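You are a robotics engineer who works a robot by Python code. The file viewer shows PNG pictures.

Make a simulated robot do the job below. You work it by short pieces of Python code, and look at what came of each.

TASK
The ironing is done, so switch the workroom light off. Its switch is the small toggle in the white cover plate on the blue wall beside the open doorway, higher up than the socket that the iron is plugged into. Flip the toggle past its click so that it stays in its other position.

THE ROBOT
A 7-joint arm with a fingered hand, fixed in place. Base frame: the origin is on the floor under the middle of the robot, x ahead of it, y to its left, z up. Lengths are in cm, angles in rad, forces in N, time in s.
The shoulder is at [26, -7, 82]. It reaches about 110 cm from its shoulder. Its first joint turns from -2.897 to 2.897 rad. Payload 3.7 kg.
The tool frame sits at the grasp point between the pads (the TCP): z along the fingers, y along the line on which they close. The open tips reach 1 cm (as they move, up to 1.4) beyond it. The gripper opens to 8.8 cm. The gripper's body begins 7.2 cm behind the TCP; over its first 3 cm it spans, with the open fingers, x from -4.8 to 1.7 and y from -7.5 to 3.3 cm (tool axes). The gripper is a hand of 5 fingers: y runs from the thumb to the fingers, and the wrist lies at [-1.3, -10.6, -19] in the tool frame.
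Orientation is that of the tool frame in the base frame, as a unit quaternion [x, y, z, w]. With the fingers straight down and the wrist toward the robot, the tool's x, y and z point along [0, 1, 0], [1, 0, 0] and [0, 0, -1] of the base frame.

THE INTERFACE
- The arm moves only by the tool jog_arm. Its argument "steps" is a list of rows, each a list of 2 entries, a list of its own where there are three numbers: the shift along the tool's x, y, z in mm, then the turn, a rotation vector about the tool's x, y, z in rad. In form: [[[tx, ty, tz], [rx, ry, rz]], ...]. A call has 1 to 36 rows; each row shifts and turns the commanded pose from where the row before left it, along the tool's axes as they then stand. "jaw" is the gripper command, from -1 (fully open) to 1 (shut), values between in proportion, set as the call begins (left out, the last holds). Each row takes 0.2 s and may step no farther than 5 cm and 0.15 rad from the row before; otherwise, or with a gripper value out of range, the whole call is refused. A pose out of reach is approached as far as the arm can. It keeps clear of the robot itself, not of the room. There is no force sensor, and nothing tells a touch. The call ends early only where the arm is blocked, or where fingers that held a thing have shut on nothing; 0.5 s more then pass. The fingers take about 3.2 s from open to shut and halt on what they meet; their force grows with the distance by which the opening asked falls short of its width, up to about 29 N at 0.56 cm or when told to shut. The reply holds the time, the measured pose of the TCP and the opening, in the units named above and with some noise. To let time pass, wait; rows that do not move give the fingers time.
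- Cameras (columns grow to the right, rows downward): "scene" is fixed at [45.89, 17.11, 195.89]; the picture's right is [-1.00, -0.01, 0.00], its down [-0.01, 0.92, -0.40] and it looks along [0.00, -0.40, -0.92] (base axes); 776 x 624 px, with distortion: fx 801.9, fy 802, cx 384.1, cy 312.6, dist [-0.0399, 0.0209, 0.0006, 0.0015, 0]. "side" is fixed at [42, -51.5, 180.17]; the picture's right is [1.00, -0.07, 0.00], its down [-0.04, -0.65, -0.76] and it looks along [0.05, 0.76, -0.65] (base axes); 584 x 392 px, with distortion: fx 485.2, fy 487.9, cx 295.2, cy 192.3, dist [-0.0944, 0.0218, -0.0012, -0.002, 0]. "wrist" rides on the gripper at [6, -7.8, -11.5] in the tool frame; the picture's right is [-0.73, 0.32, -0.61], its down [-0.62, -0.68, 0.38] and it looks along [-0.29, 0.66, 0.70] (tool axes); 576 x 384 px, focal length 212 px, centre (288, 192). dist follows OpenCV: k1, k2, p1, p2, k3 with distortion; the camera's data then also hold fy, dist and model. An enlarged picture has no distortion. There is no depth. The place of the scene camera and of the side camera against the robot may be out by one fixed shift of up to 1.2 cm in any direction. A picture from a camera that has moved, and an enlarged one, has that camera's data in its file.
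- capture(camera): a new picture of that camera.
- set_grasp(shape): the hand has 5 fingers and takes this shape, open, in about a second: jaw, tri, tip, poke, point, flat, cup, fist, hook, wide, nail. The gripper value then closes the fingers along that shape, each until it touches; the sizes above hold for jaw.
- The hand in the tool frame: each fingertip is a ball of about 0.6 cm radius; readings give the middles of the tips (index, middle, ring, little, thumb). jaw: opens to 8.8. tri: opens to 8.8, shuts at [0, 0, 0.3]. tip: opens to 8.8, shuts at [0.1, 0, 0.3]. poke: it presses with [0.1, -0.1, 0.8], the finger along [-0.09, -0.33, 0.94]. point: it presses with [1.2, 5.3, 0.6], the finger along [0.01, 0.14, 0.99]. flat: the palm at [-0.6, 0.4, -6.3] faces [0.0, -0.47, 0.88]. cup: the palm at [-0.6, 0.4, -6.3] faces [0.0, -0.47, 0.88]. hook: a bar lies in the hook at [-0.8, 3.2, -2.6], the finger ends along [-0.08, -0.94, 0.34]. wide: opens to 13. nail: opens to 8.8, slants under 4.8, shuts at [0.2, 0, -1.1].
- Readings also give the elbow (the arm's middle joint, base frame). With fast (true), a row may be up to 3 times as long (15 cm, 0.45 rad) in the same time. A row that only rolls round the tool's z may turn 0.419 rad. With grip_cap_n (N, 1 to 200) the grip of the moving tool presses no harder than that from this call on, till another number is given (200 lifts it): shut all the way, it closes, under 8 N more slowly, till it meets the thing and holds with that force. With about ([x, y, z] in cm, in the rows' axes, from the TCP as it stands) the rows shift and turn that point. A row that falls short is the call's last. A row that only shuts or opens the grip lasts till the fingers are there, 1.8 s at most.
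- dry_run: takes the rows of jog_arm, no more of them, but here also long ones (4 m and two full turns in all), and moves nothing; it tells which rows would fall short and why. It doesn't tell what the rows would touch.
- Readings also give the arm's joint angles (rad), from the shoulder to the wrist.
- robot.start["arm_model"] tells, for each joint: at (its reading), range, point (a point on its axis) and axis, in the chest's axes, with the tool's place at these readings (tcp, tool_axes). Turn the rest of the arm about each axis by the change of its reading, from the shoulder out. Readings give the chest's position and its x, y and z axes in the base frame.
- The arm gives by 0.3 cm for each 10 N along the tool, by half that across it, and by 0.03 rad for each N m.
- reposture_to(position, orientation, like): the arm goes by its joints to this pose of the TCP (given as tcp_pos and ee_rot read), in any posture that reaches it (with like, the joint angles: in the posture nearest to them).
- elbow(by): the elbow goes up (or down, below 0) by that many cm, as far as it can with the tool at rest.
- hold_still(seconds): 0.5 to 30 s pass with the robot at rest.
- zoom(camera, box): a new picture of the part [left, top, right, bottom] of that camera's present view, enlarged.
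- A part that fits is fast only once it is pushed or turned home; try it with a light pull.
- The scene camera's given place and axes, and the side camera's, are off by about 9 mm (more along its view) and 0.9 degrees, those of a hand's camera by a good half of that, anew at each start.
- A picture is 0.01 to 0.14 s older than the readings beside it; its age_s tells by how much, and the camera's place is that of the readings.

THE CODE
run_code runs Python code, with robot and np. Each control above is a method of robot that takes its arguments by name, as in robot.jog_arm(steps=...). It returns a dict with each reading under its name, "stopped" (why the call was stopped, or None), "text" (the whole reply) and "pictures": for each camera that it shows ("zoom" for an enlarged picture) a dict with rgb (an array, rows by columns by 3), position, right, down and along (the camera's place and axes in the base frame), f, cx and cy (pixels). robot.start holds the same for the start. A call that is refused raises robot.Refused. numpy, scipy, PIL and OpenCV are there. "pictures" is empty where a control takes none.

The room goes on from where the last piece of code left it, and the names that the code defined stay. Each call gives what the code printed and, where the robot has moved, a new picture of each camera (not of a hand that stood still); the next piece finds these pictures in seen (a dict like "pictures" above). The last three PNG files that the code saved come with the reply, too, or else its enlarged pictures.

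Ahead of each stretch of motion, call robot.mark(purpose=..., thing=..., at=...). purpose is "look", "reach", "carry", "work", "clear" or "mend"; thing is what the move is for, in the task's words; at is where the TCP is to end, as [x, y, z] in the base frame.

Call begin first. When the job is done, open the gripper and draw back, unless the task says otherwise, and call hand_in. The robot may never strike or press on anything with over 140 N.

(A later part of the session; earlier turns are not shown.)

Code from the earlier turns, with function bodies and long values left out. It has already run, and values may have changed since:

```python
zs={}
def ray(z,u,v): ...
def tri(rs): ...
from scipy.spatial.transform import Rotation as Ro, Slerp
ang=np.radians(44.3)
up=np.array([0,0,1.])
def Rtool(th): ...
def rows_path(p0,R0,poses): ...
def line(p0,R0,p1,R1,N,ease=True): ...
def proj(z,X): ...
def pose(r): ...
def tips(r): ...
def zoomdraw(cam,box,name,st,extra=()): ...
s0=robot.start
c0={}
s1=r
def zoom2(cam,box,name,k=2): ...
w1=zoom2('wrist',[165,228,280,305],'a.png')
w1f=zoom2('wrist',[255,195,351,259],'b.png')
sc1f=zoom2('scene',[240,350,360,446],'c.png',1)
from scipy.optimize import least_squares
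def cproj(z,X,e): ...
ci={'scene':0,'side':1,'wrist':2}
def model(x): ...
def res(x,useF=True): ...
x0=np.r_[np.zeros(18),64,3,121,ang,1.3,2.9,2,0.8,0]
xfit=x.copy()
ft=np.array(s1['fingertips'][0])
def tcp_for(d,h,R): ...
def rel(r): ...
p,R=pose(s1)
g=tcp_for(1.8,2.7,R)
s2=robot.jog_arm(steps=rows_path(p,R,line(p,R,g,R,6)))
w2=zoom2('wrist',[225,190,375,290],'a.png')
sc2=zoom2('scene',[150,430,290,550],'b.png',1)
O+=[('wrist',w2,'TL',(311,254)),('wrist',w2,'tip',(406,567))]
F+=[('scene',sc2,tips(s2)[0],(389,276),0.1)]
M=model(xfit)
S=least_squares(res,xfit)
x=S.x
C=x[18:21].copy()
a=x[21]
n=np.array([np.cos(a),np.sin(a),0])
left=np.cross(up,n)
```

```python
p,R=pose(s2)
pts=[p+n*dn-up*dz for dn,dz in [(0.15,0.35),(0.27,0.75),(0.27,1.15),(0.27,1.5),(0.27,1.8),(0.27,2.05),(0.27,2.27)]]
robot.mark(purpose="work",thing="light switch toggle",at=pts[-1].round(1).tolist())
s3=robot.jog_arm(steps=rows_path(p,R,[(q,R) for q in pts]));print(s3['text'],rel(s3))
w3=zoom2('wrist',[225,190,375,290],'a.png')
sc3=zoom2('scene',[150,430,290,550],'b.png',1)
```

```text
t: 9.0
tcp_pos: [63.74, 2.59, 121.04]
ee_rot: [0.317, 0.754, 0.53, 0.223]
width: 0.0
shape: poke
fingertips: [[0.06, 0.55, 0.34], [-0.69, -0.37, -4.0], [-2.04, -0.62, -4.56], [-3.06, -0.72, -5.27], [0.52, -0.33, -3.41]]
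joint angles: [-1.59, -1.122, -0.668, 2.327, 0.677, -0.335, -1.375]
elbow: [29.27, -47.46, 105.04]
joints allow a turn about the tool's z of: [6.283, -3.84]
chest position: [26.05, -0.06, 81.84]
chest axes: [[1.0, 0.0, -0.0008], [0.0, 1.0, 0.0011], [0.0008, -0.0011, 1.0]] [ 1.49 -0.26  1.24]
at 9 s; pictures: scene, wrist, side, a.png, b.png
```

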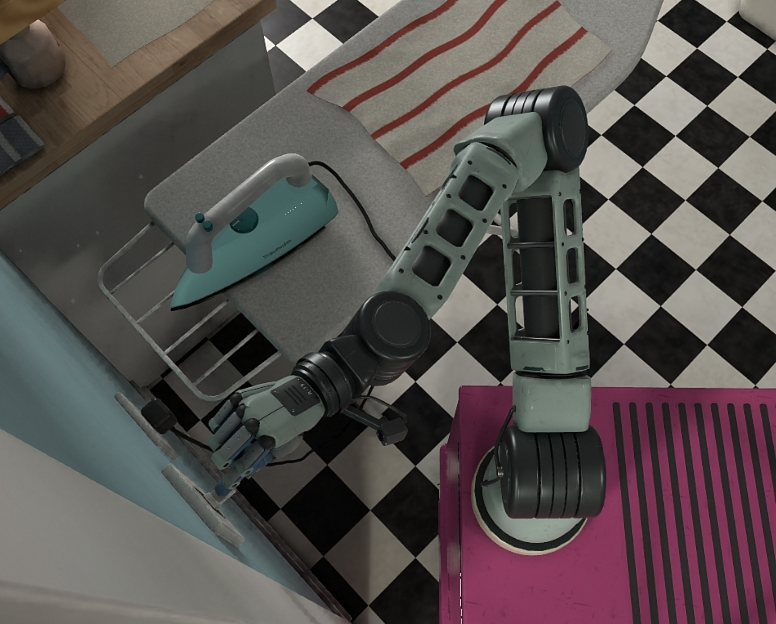

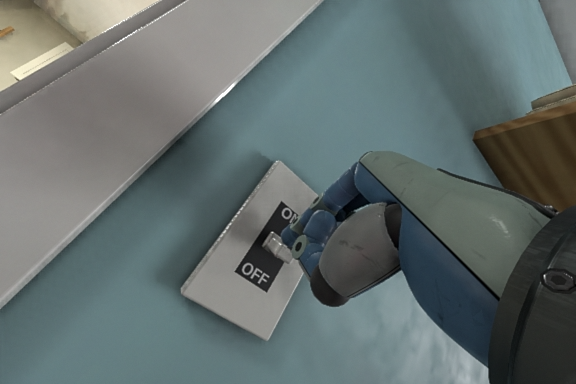

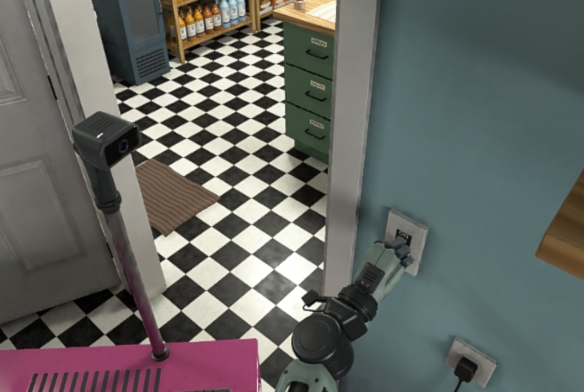

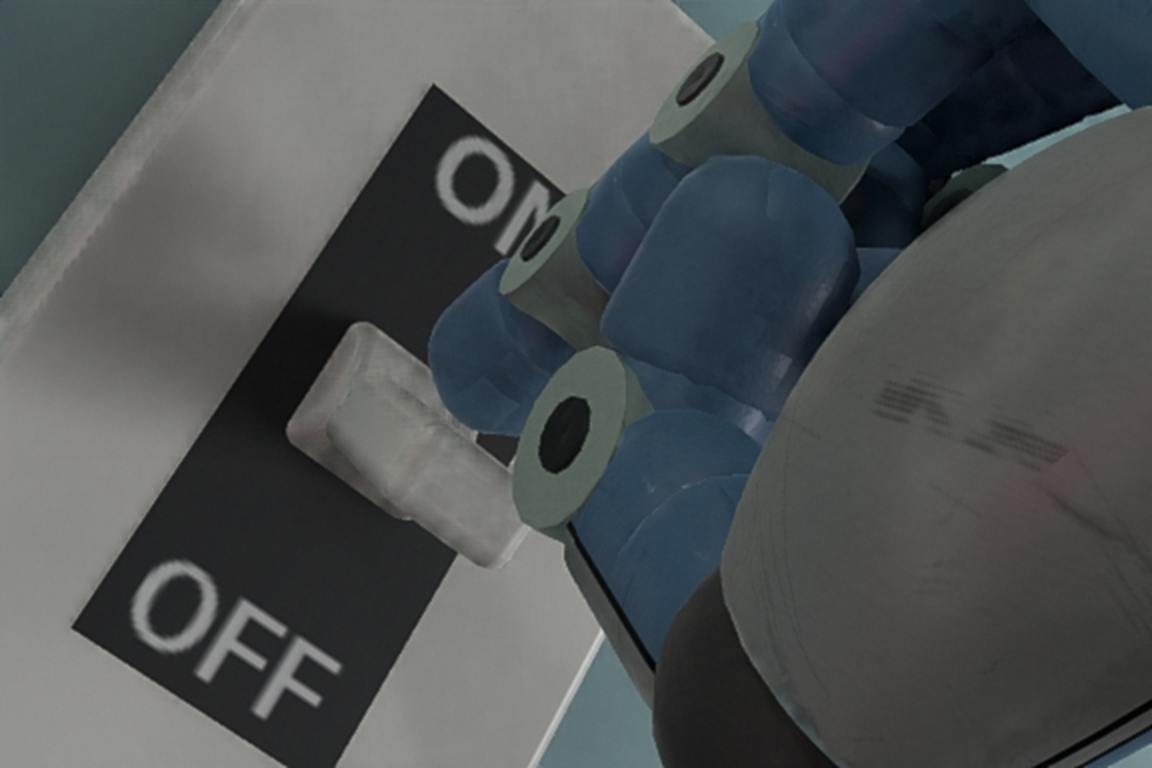

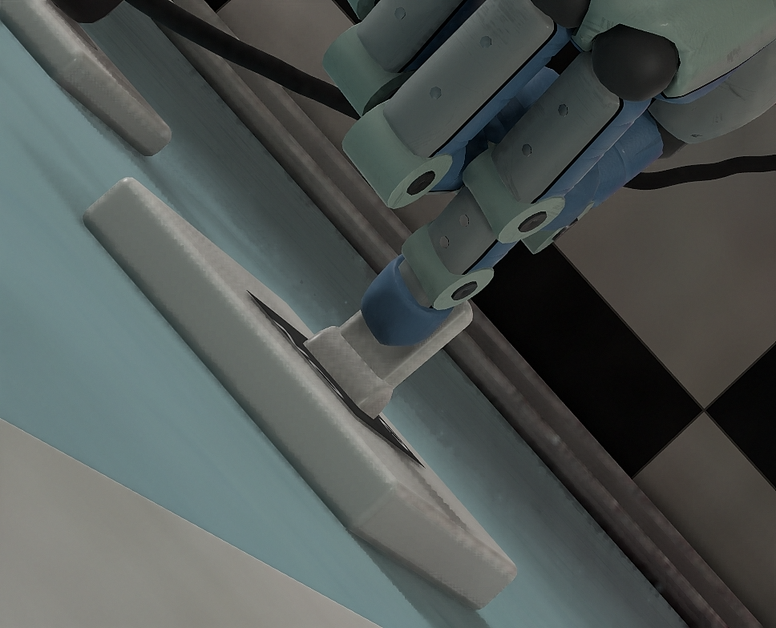

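```python
p,R=pose(s3)
pts=[p-n*dn+up*dz for dn,dz in [(0.5,0.7),(1.8,1.3),(4,1.8),(7,2.2),(10,2.5),(12,2.7),(13,2.8)]]
robot.mark(purpose="clear",thing="light switch toggle",at=pts[-1].round(1).tolist())
s4=robot.jog_arm(steps=rows_path(p,R,[(q,R) for q in pts]),jaw=-1);print(s4['text'],rel(s4))
w4=zoom2('wrist',[140,215,290,315],'a.png')
sc4=zoom2('scene',[150,440,270,560],'b.png',1)
sd4=zoom2('side',[364,203,444,283],'c.png',1)
tipoff=C-n*x[24]-up*x[25]
print(cproj(w4,tipoff,x[12:18])[0],cproj(sc4,tipoff,x[:6])[0],cproj(sd4,tipoff,x[6:12])[0])
```

```text
t: 11.2
tcp_pos: [54.51, -6.56, 123.69]
ee_rot: [0.318, 0.755, 0.529, 0.224]
width: 0.0
shape: poke
fingertips: [[0.14, -0.27, 0.15], [-0.69, -0.37, -4.0], [-2.04, -0.62, -4.56], [-3.06, -0.72, -5.27], [0.53, -0.27, -3.33]]
joint angles: [-1.105, -1.164, -0.541, 2.311, 0.81, 0.08, -1.309]
elbow: [9.22, -44.72, 103.93]
joints allow a turn about the tool's z of: [2.269, -3.665]
chest position: [26.04, -0.06, 81.84]
chest axes: [[1.0, 0.0, -0.0006], [0.0, 1.0, 0.0012], [0.0006, -0.0012, 1.0]] [14.94 -0.07  3.18]
[610.45844961 373.3420432 ] [500.91179524 245.43970598] [240.97485076 258.20180122]
at 11 s; pictures: scene, wrist, side, a.png, b.png, c.png
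```

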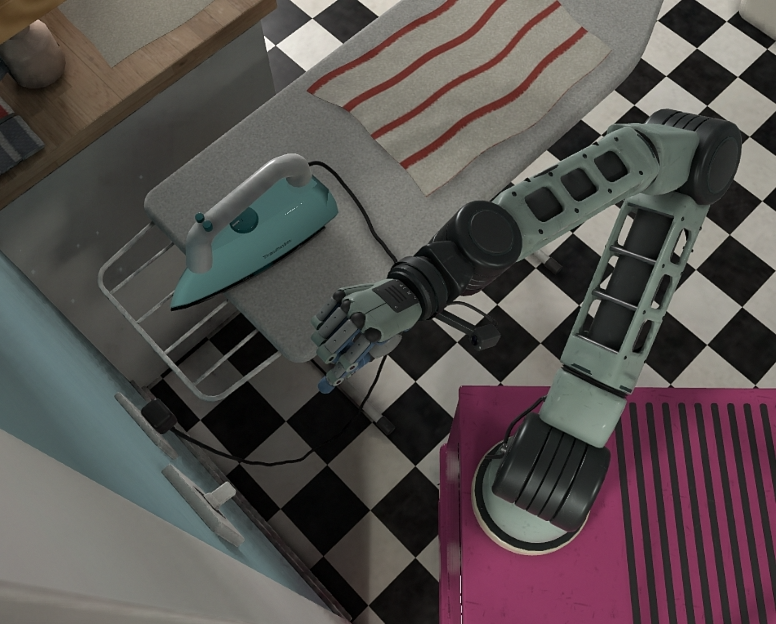

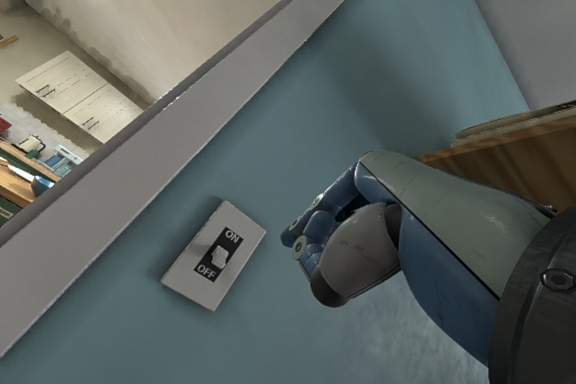

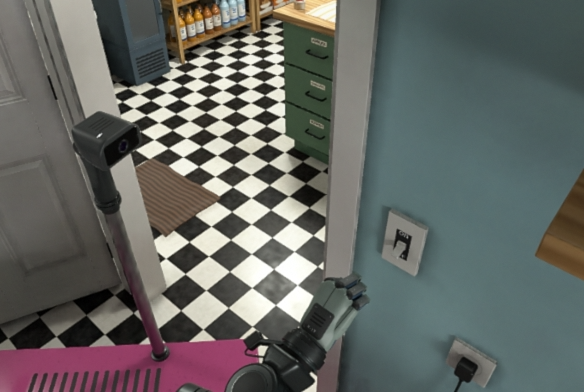

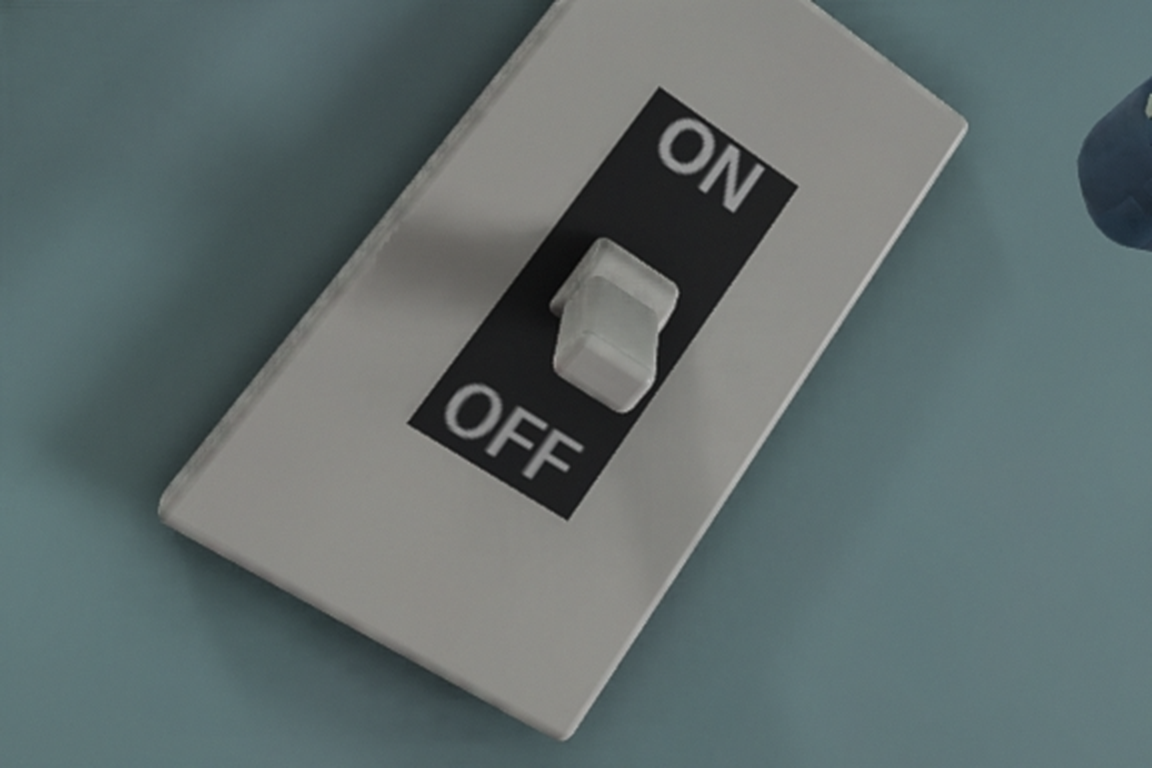

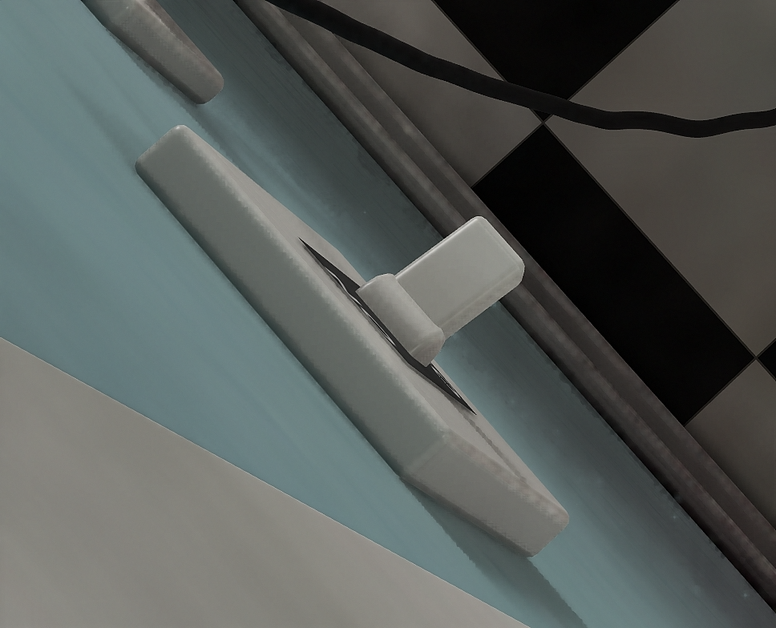

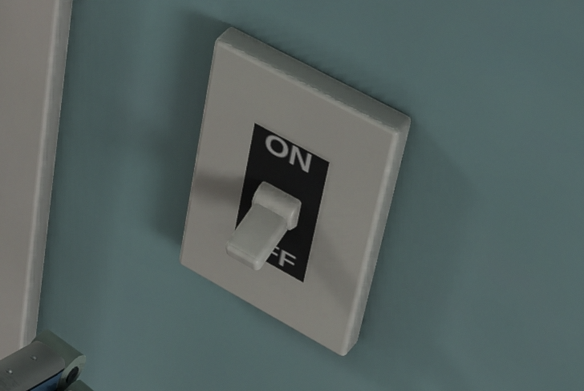

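Request:
hand_in()

```text
Handed in.
```

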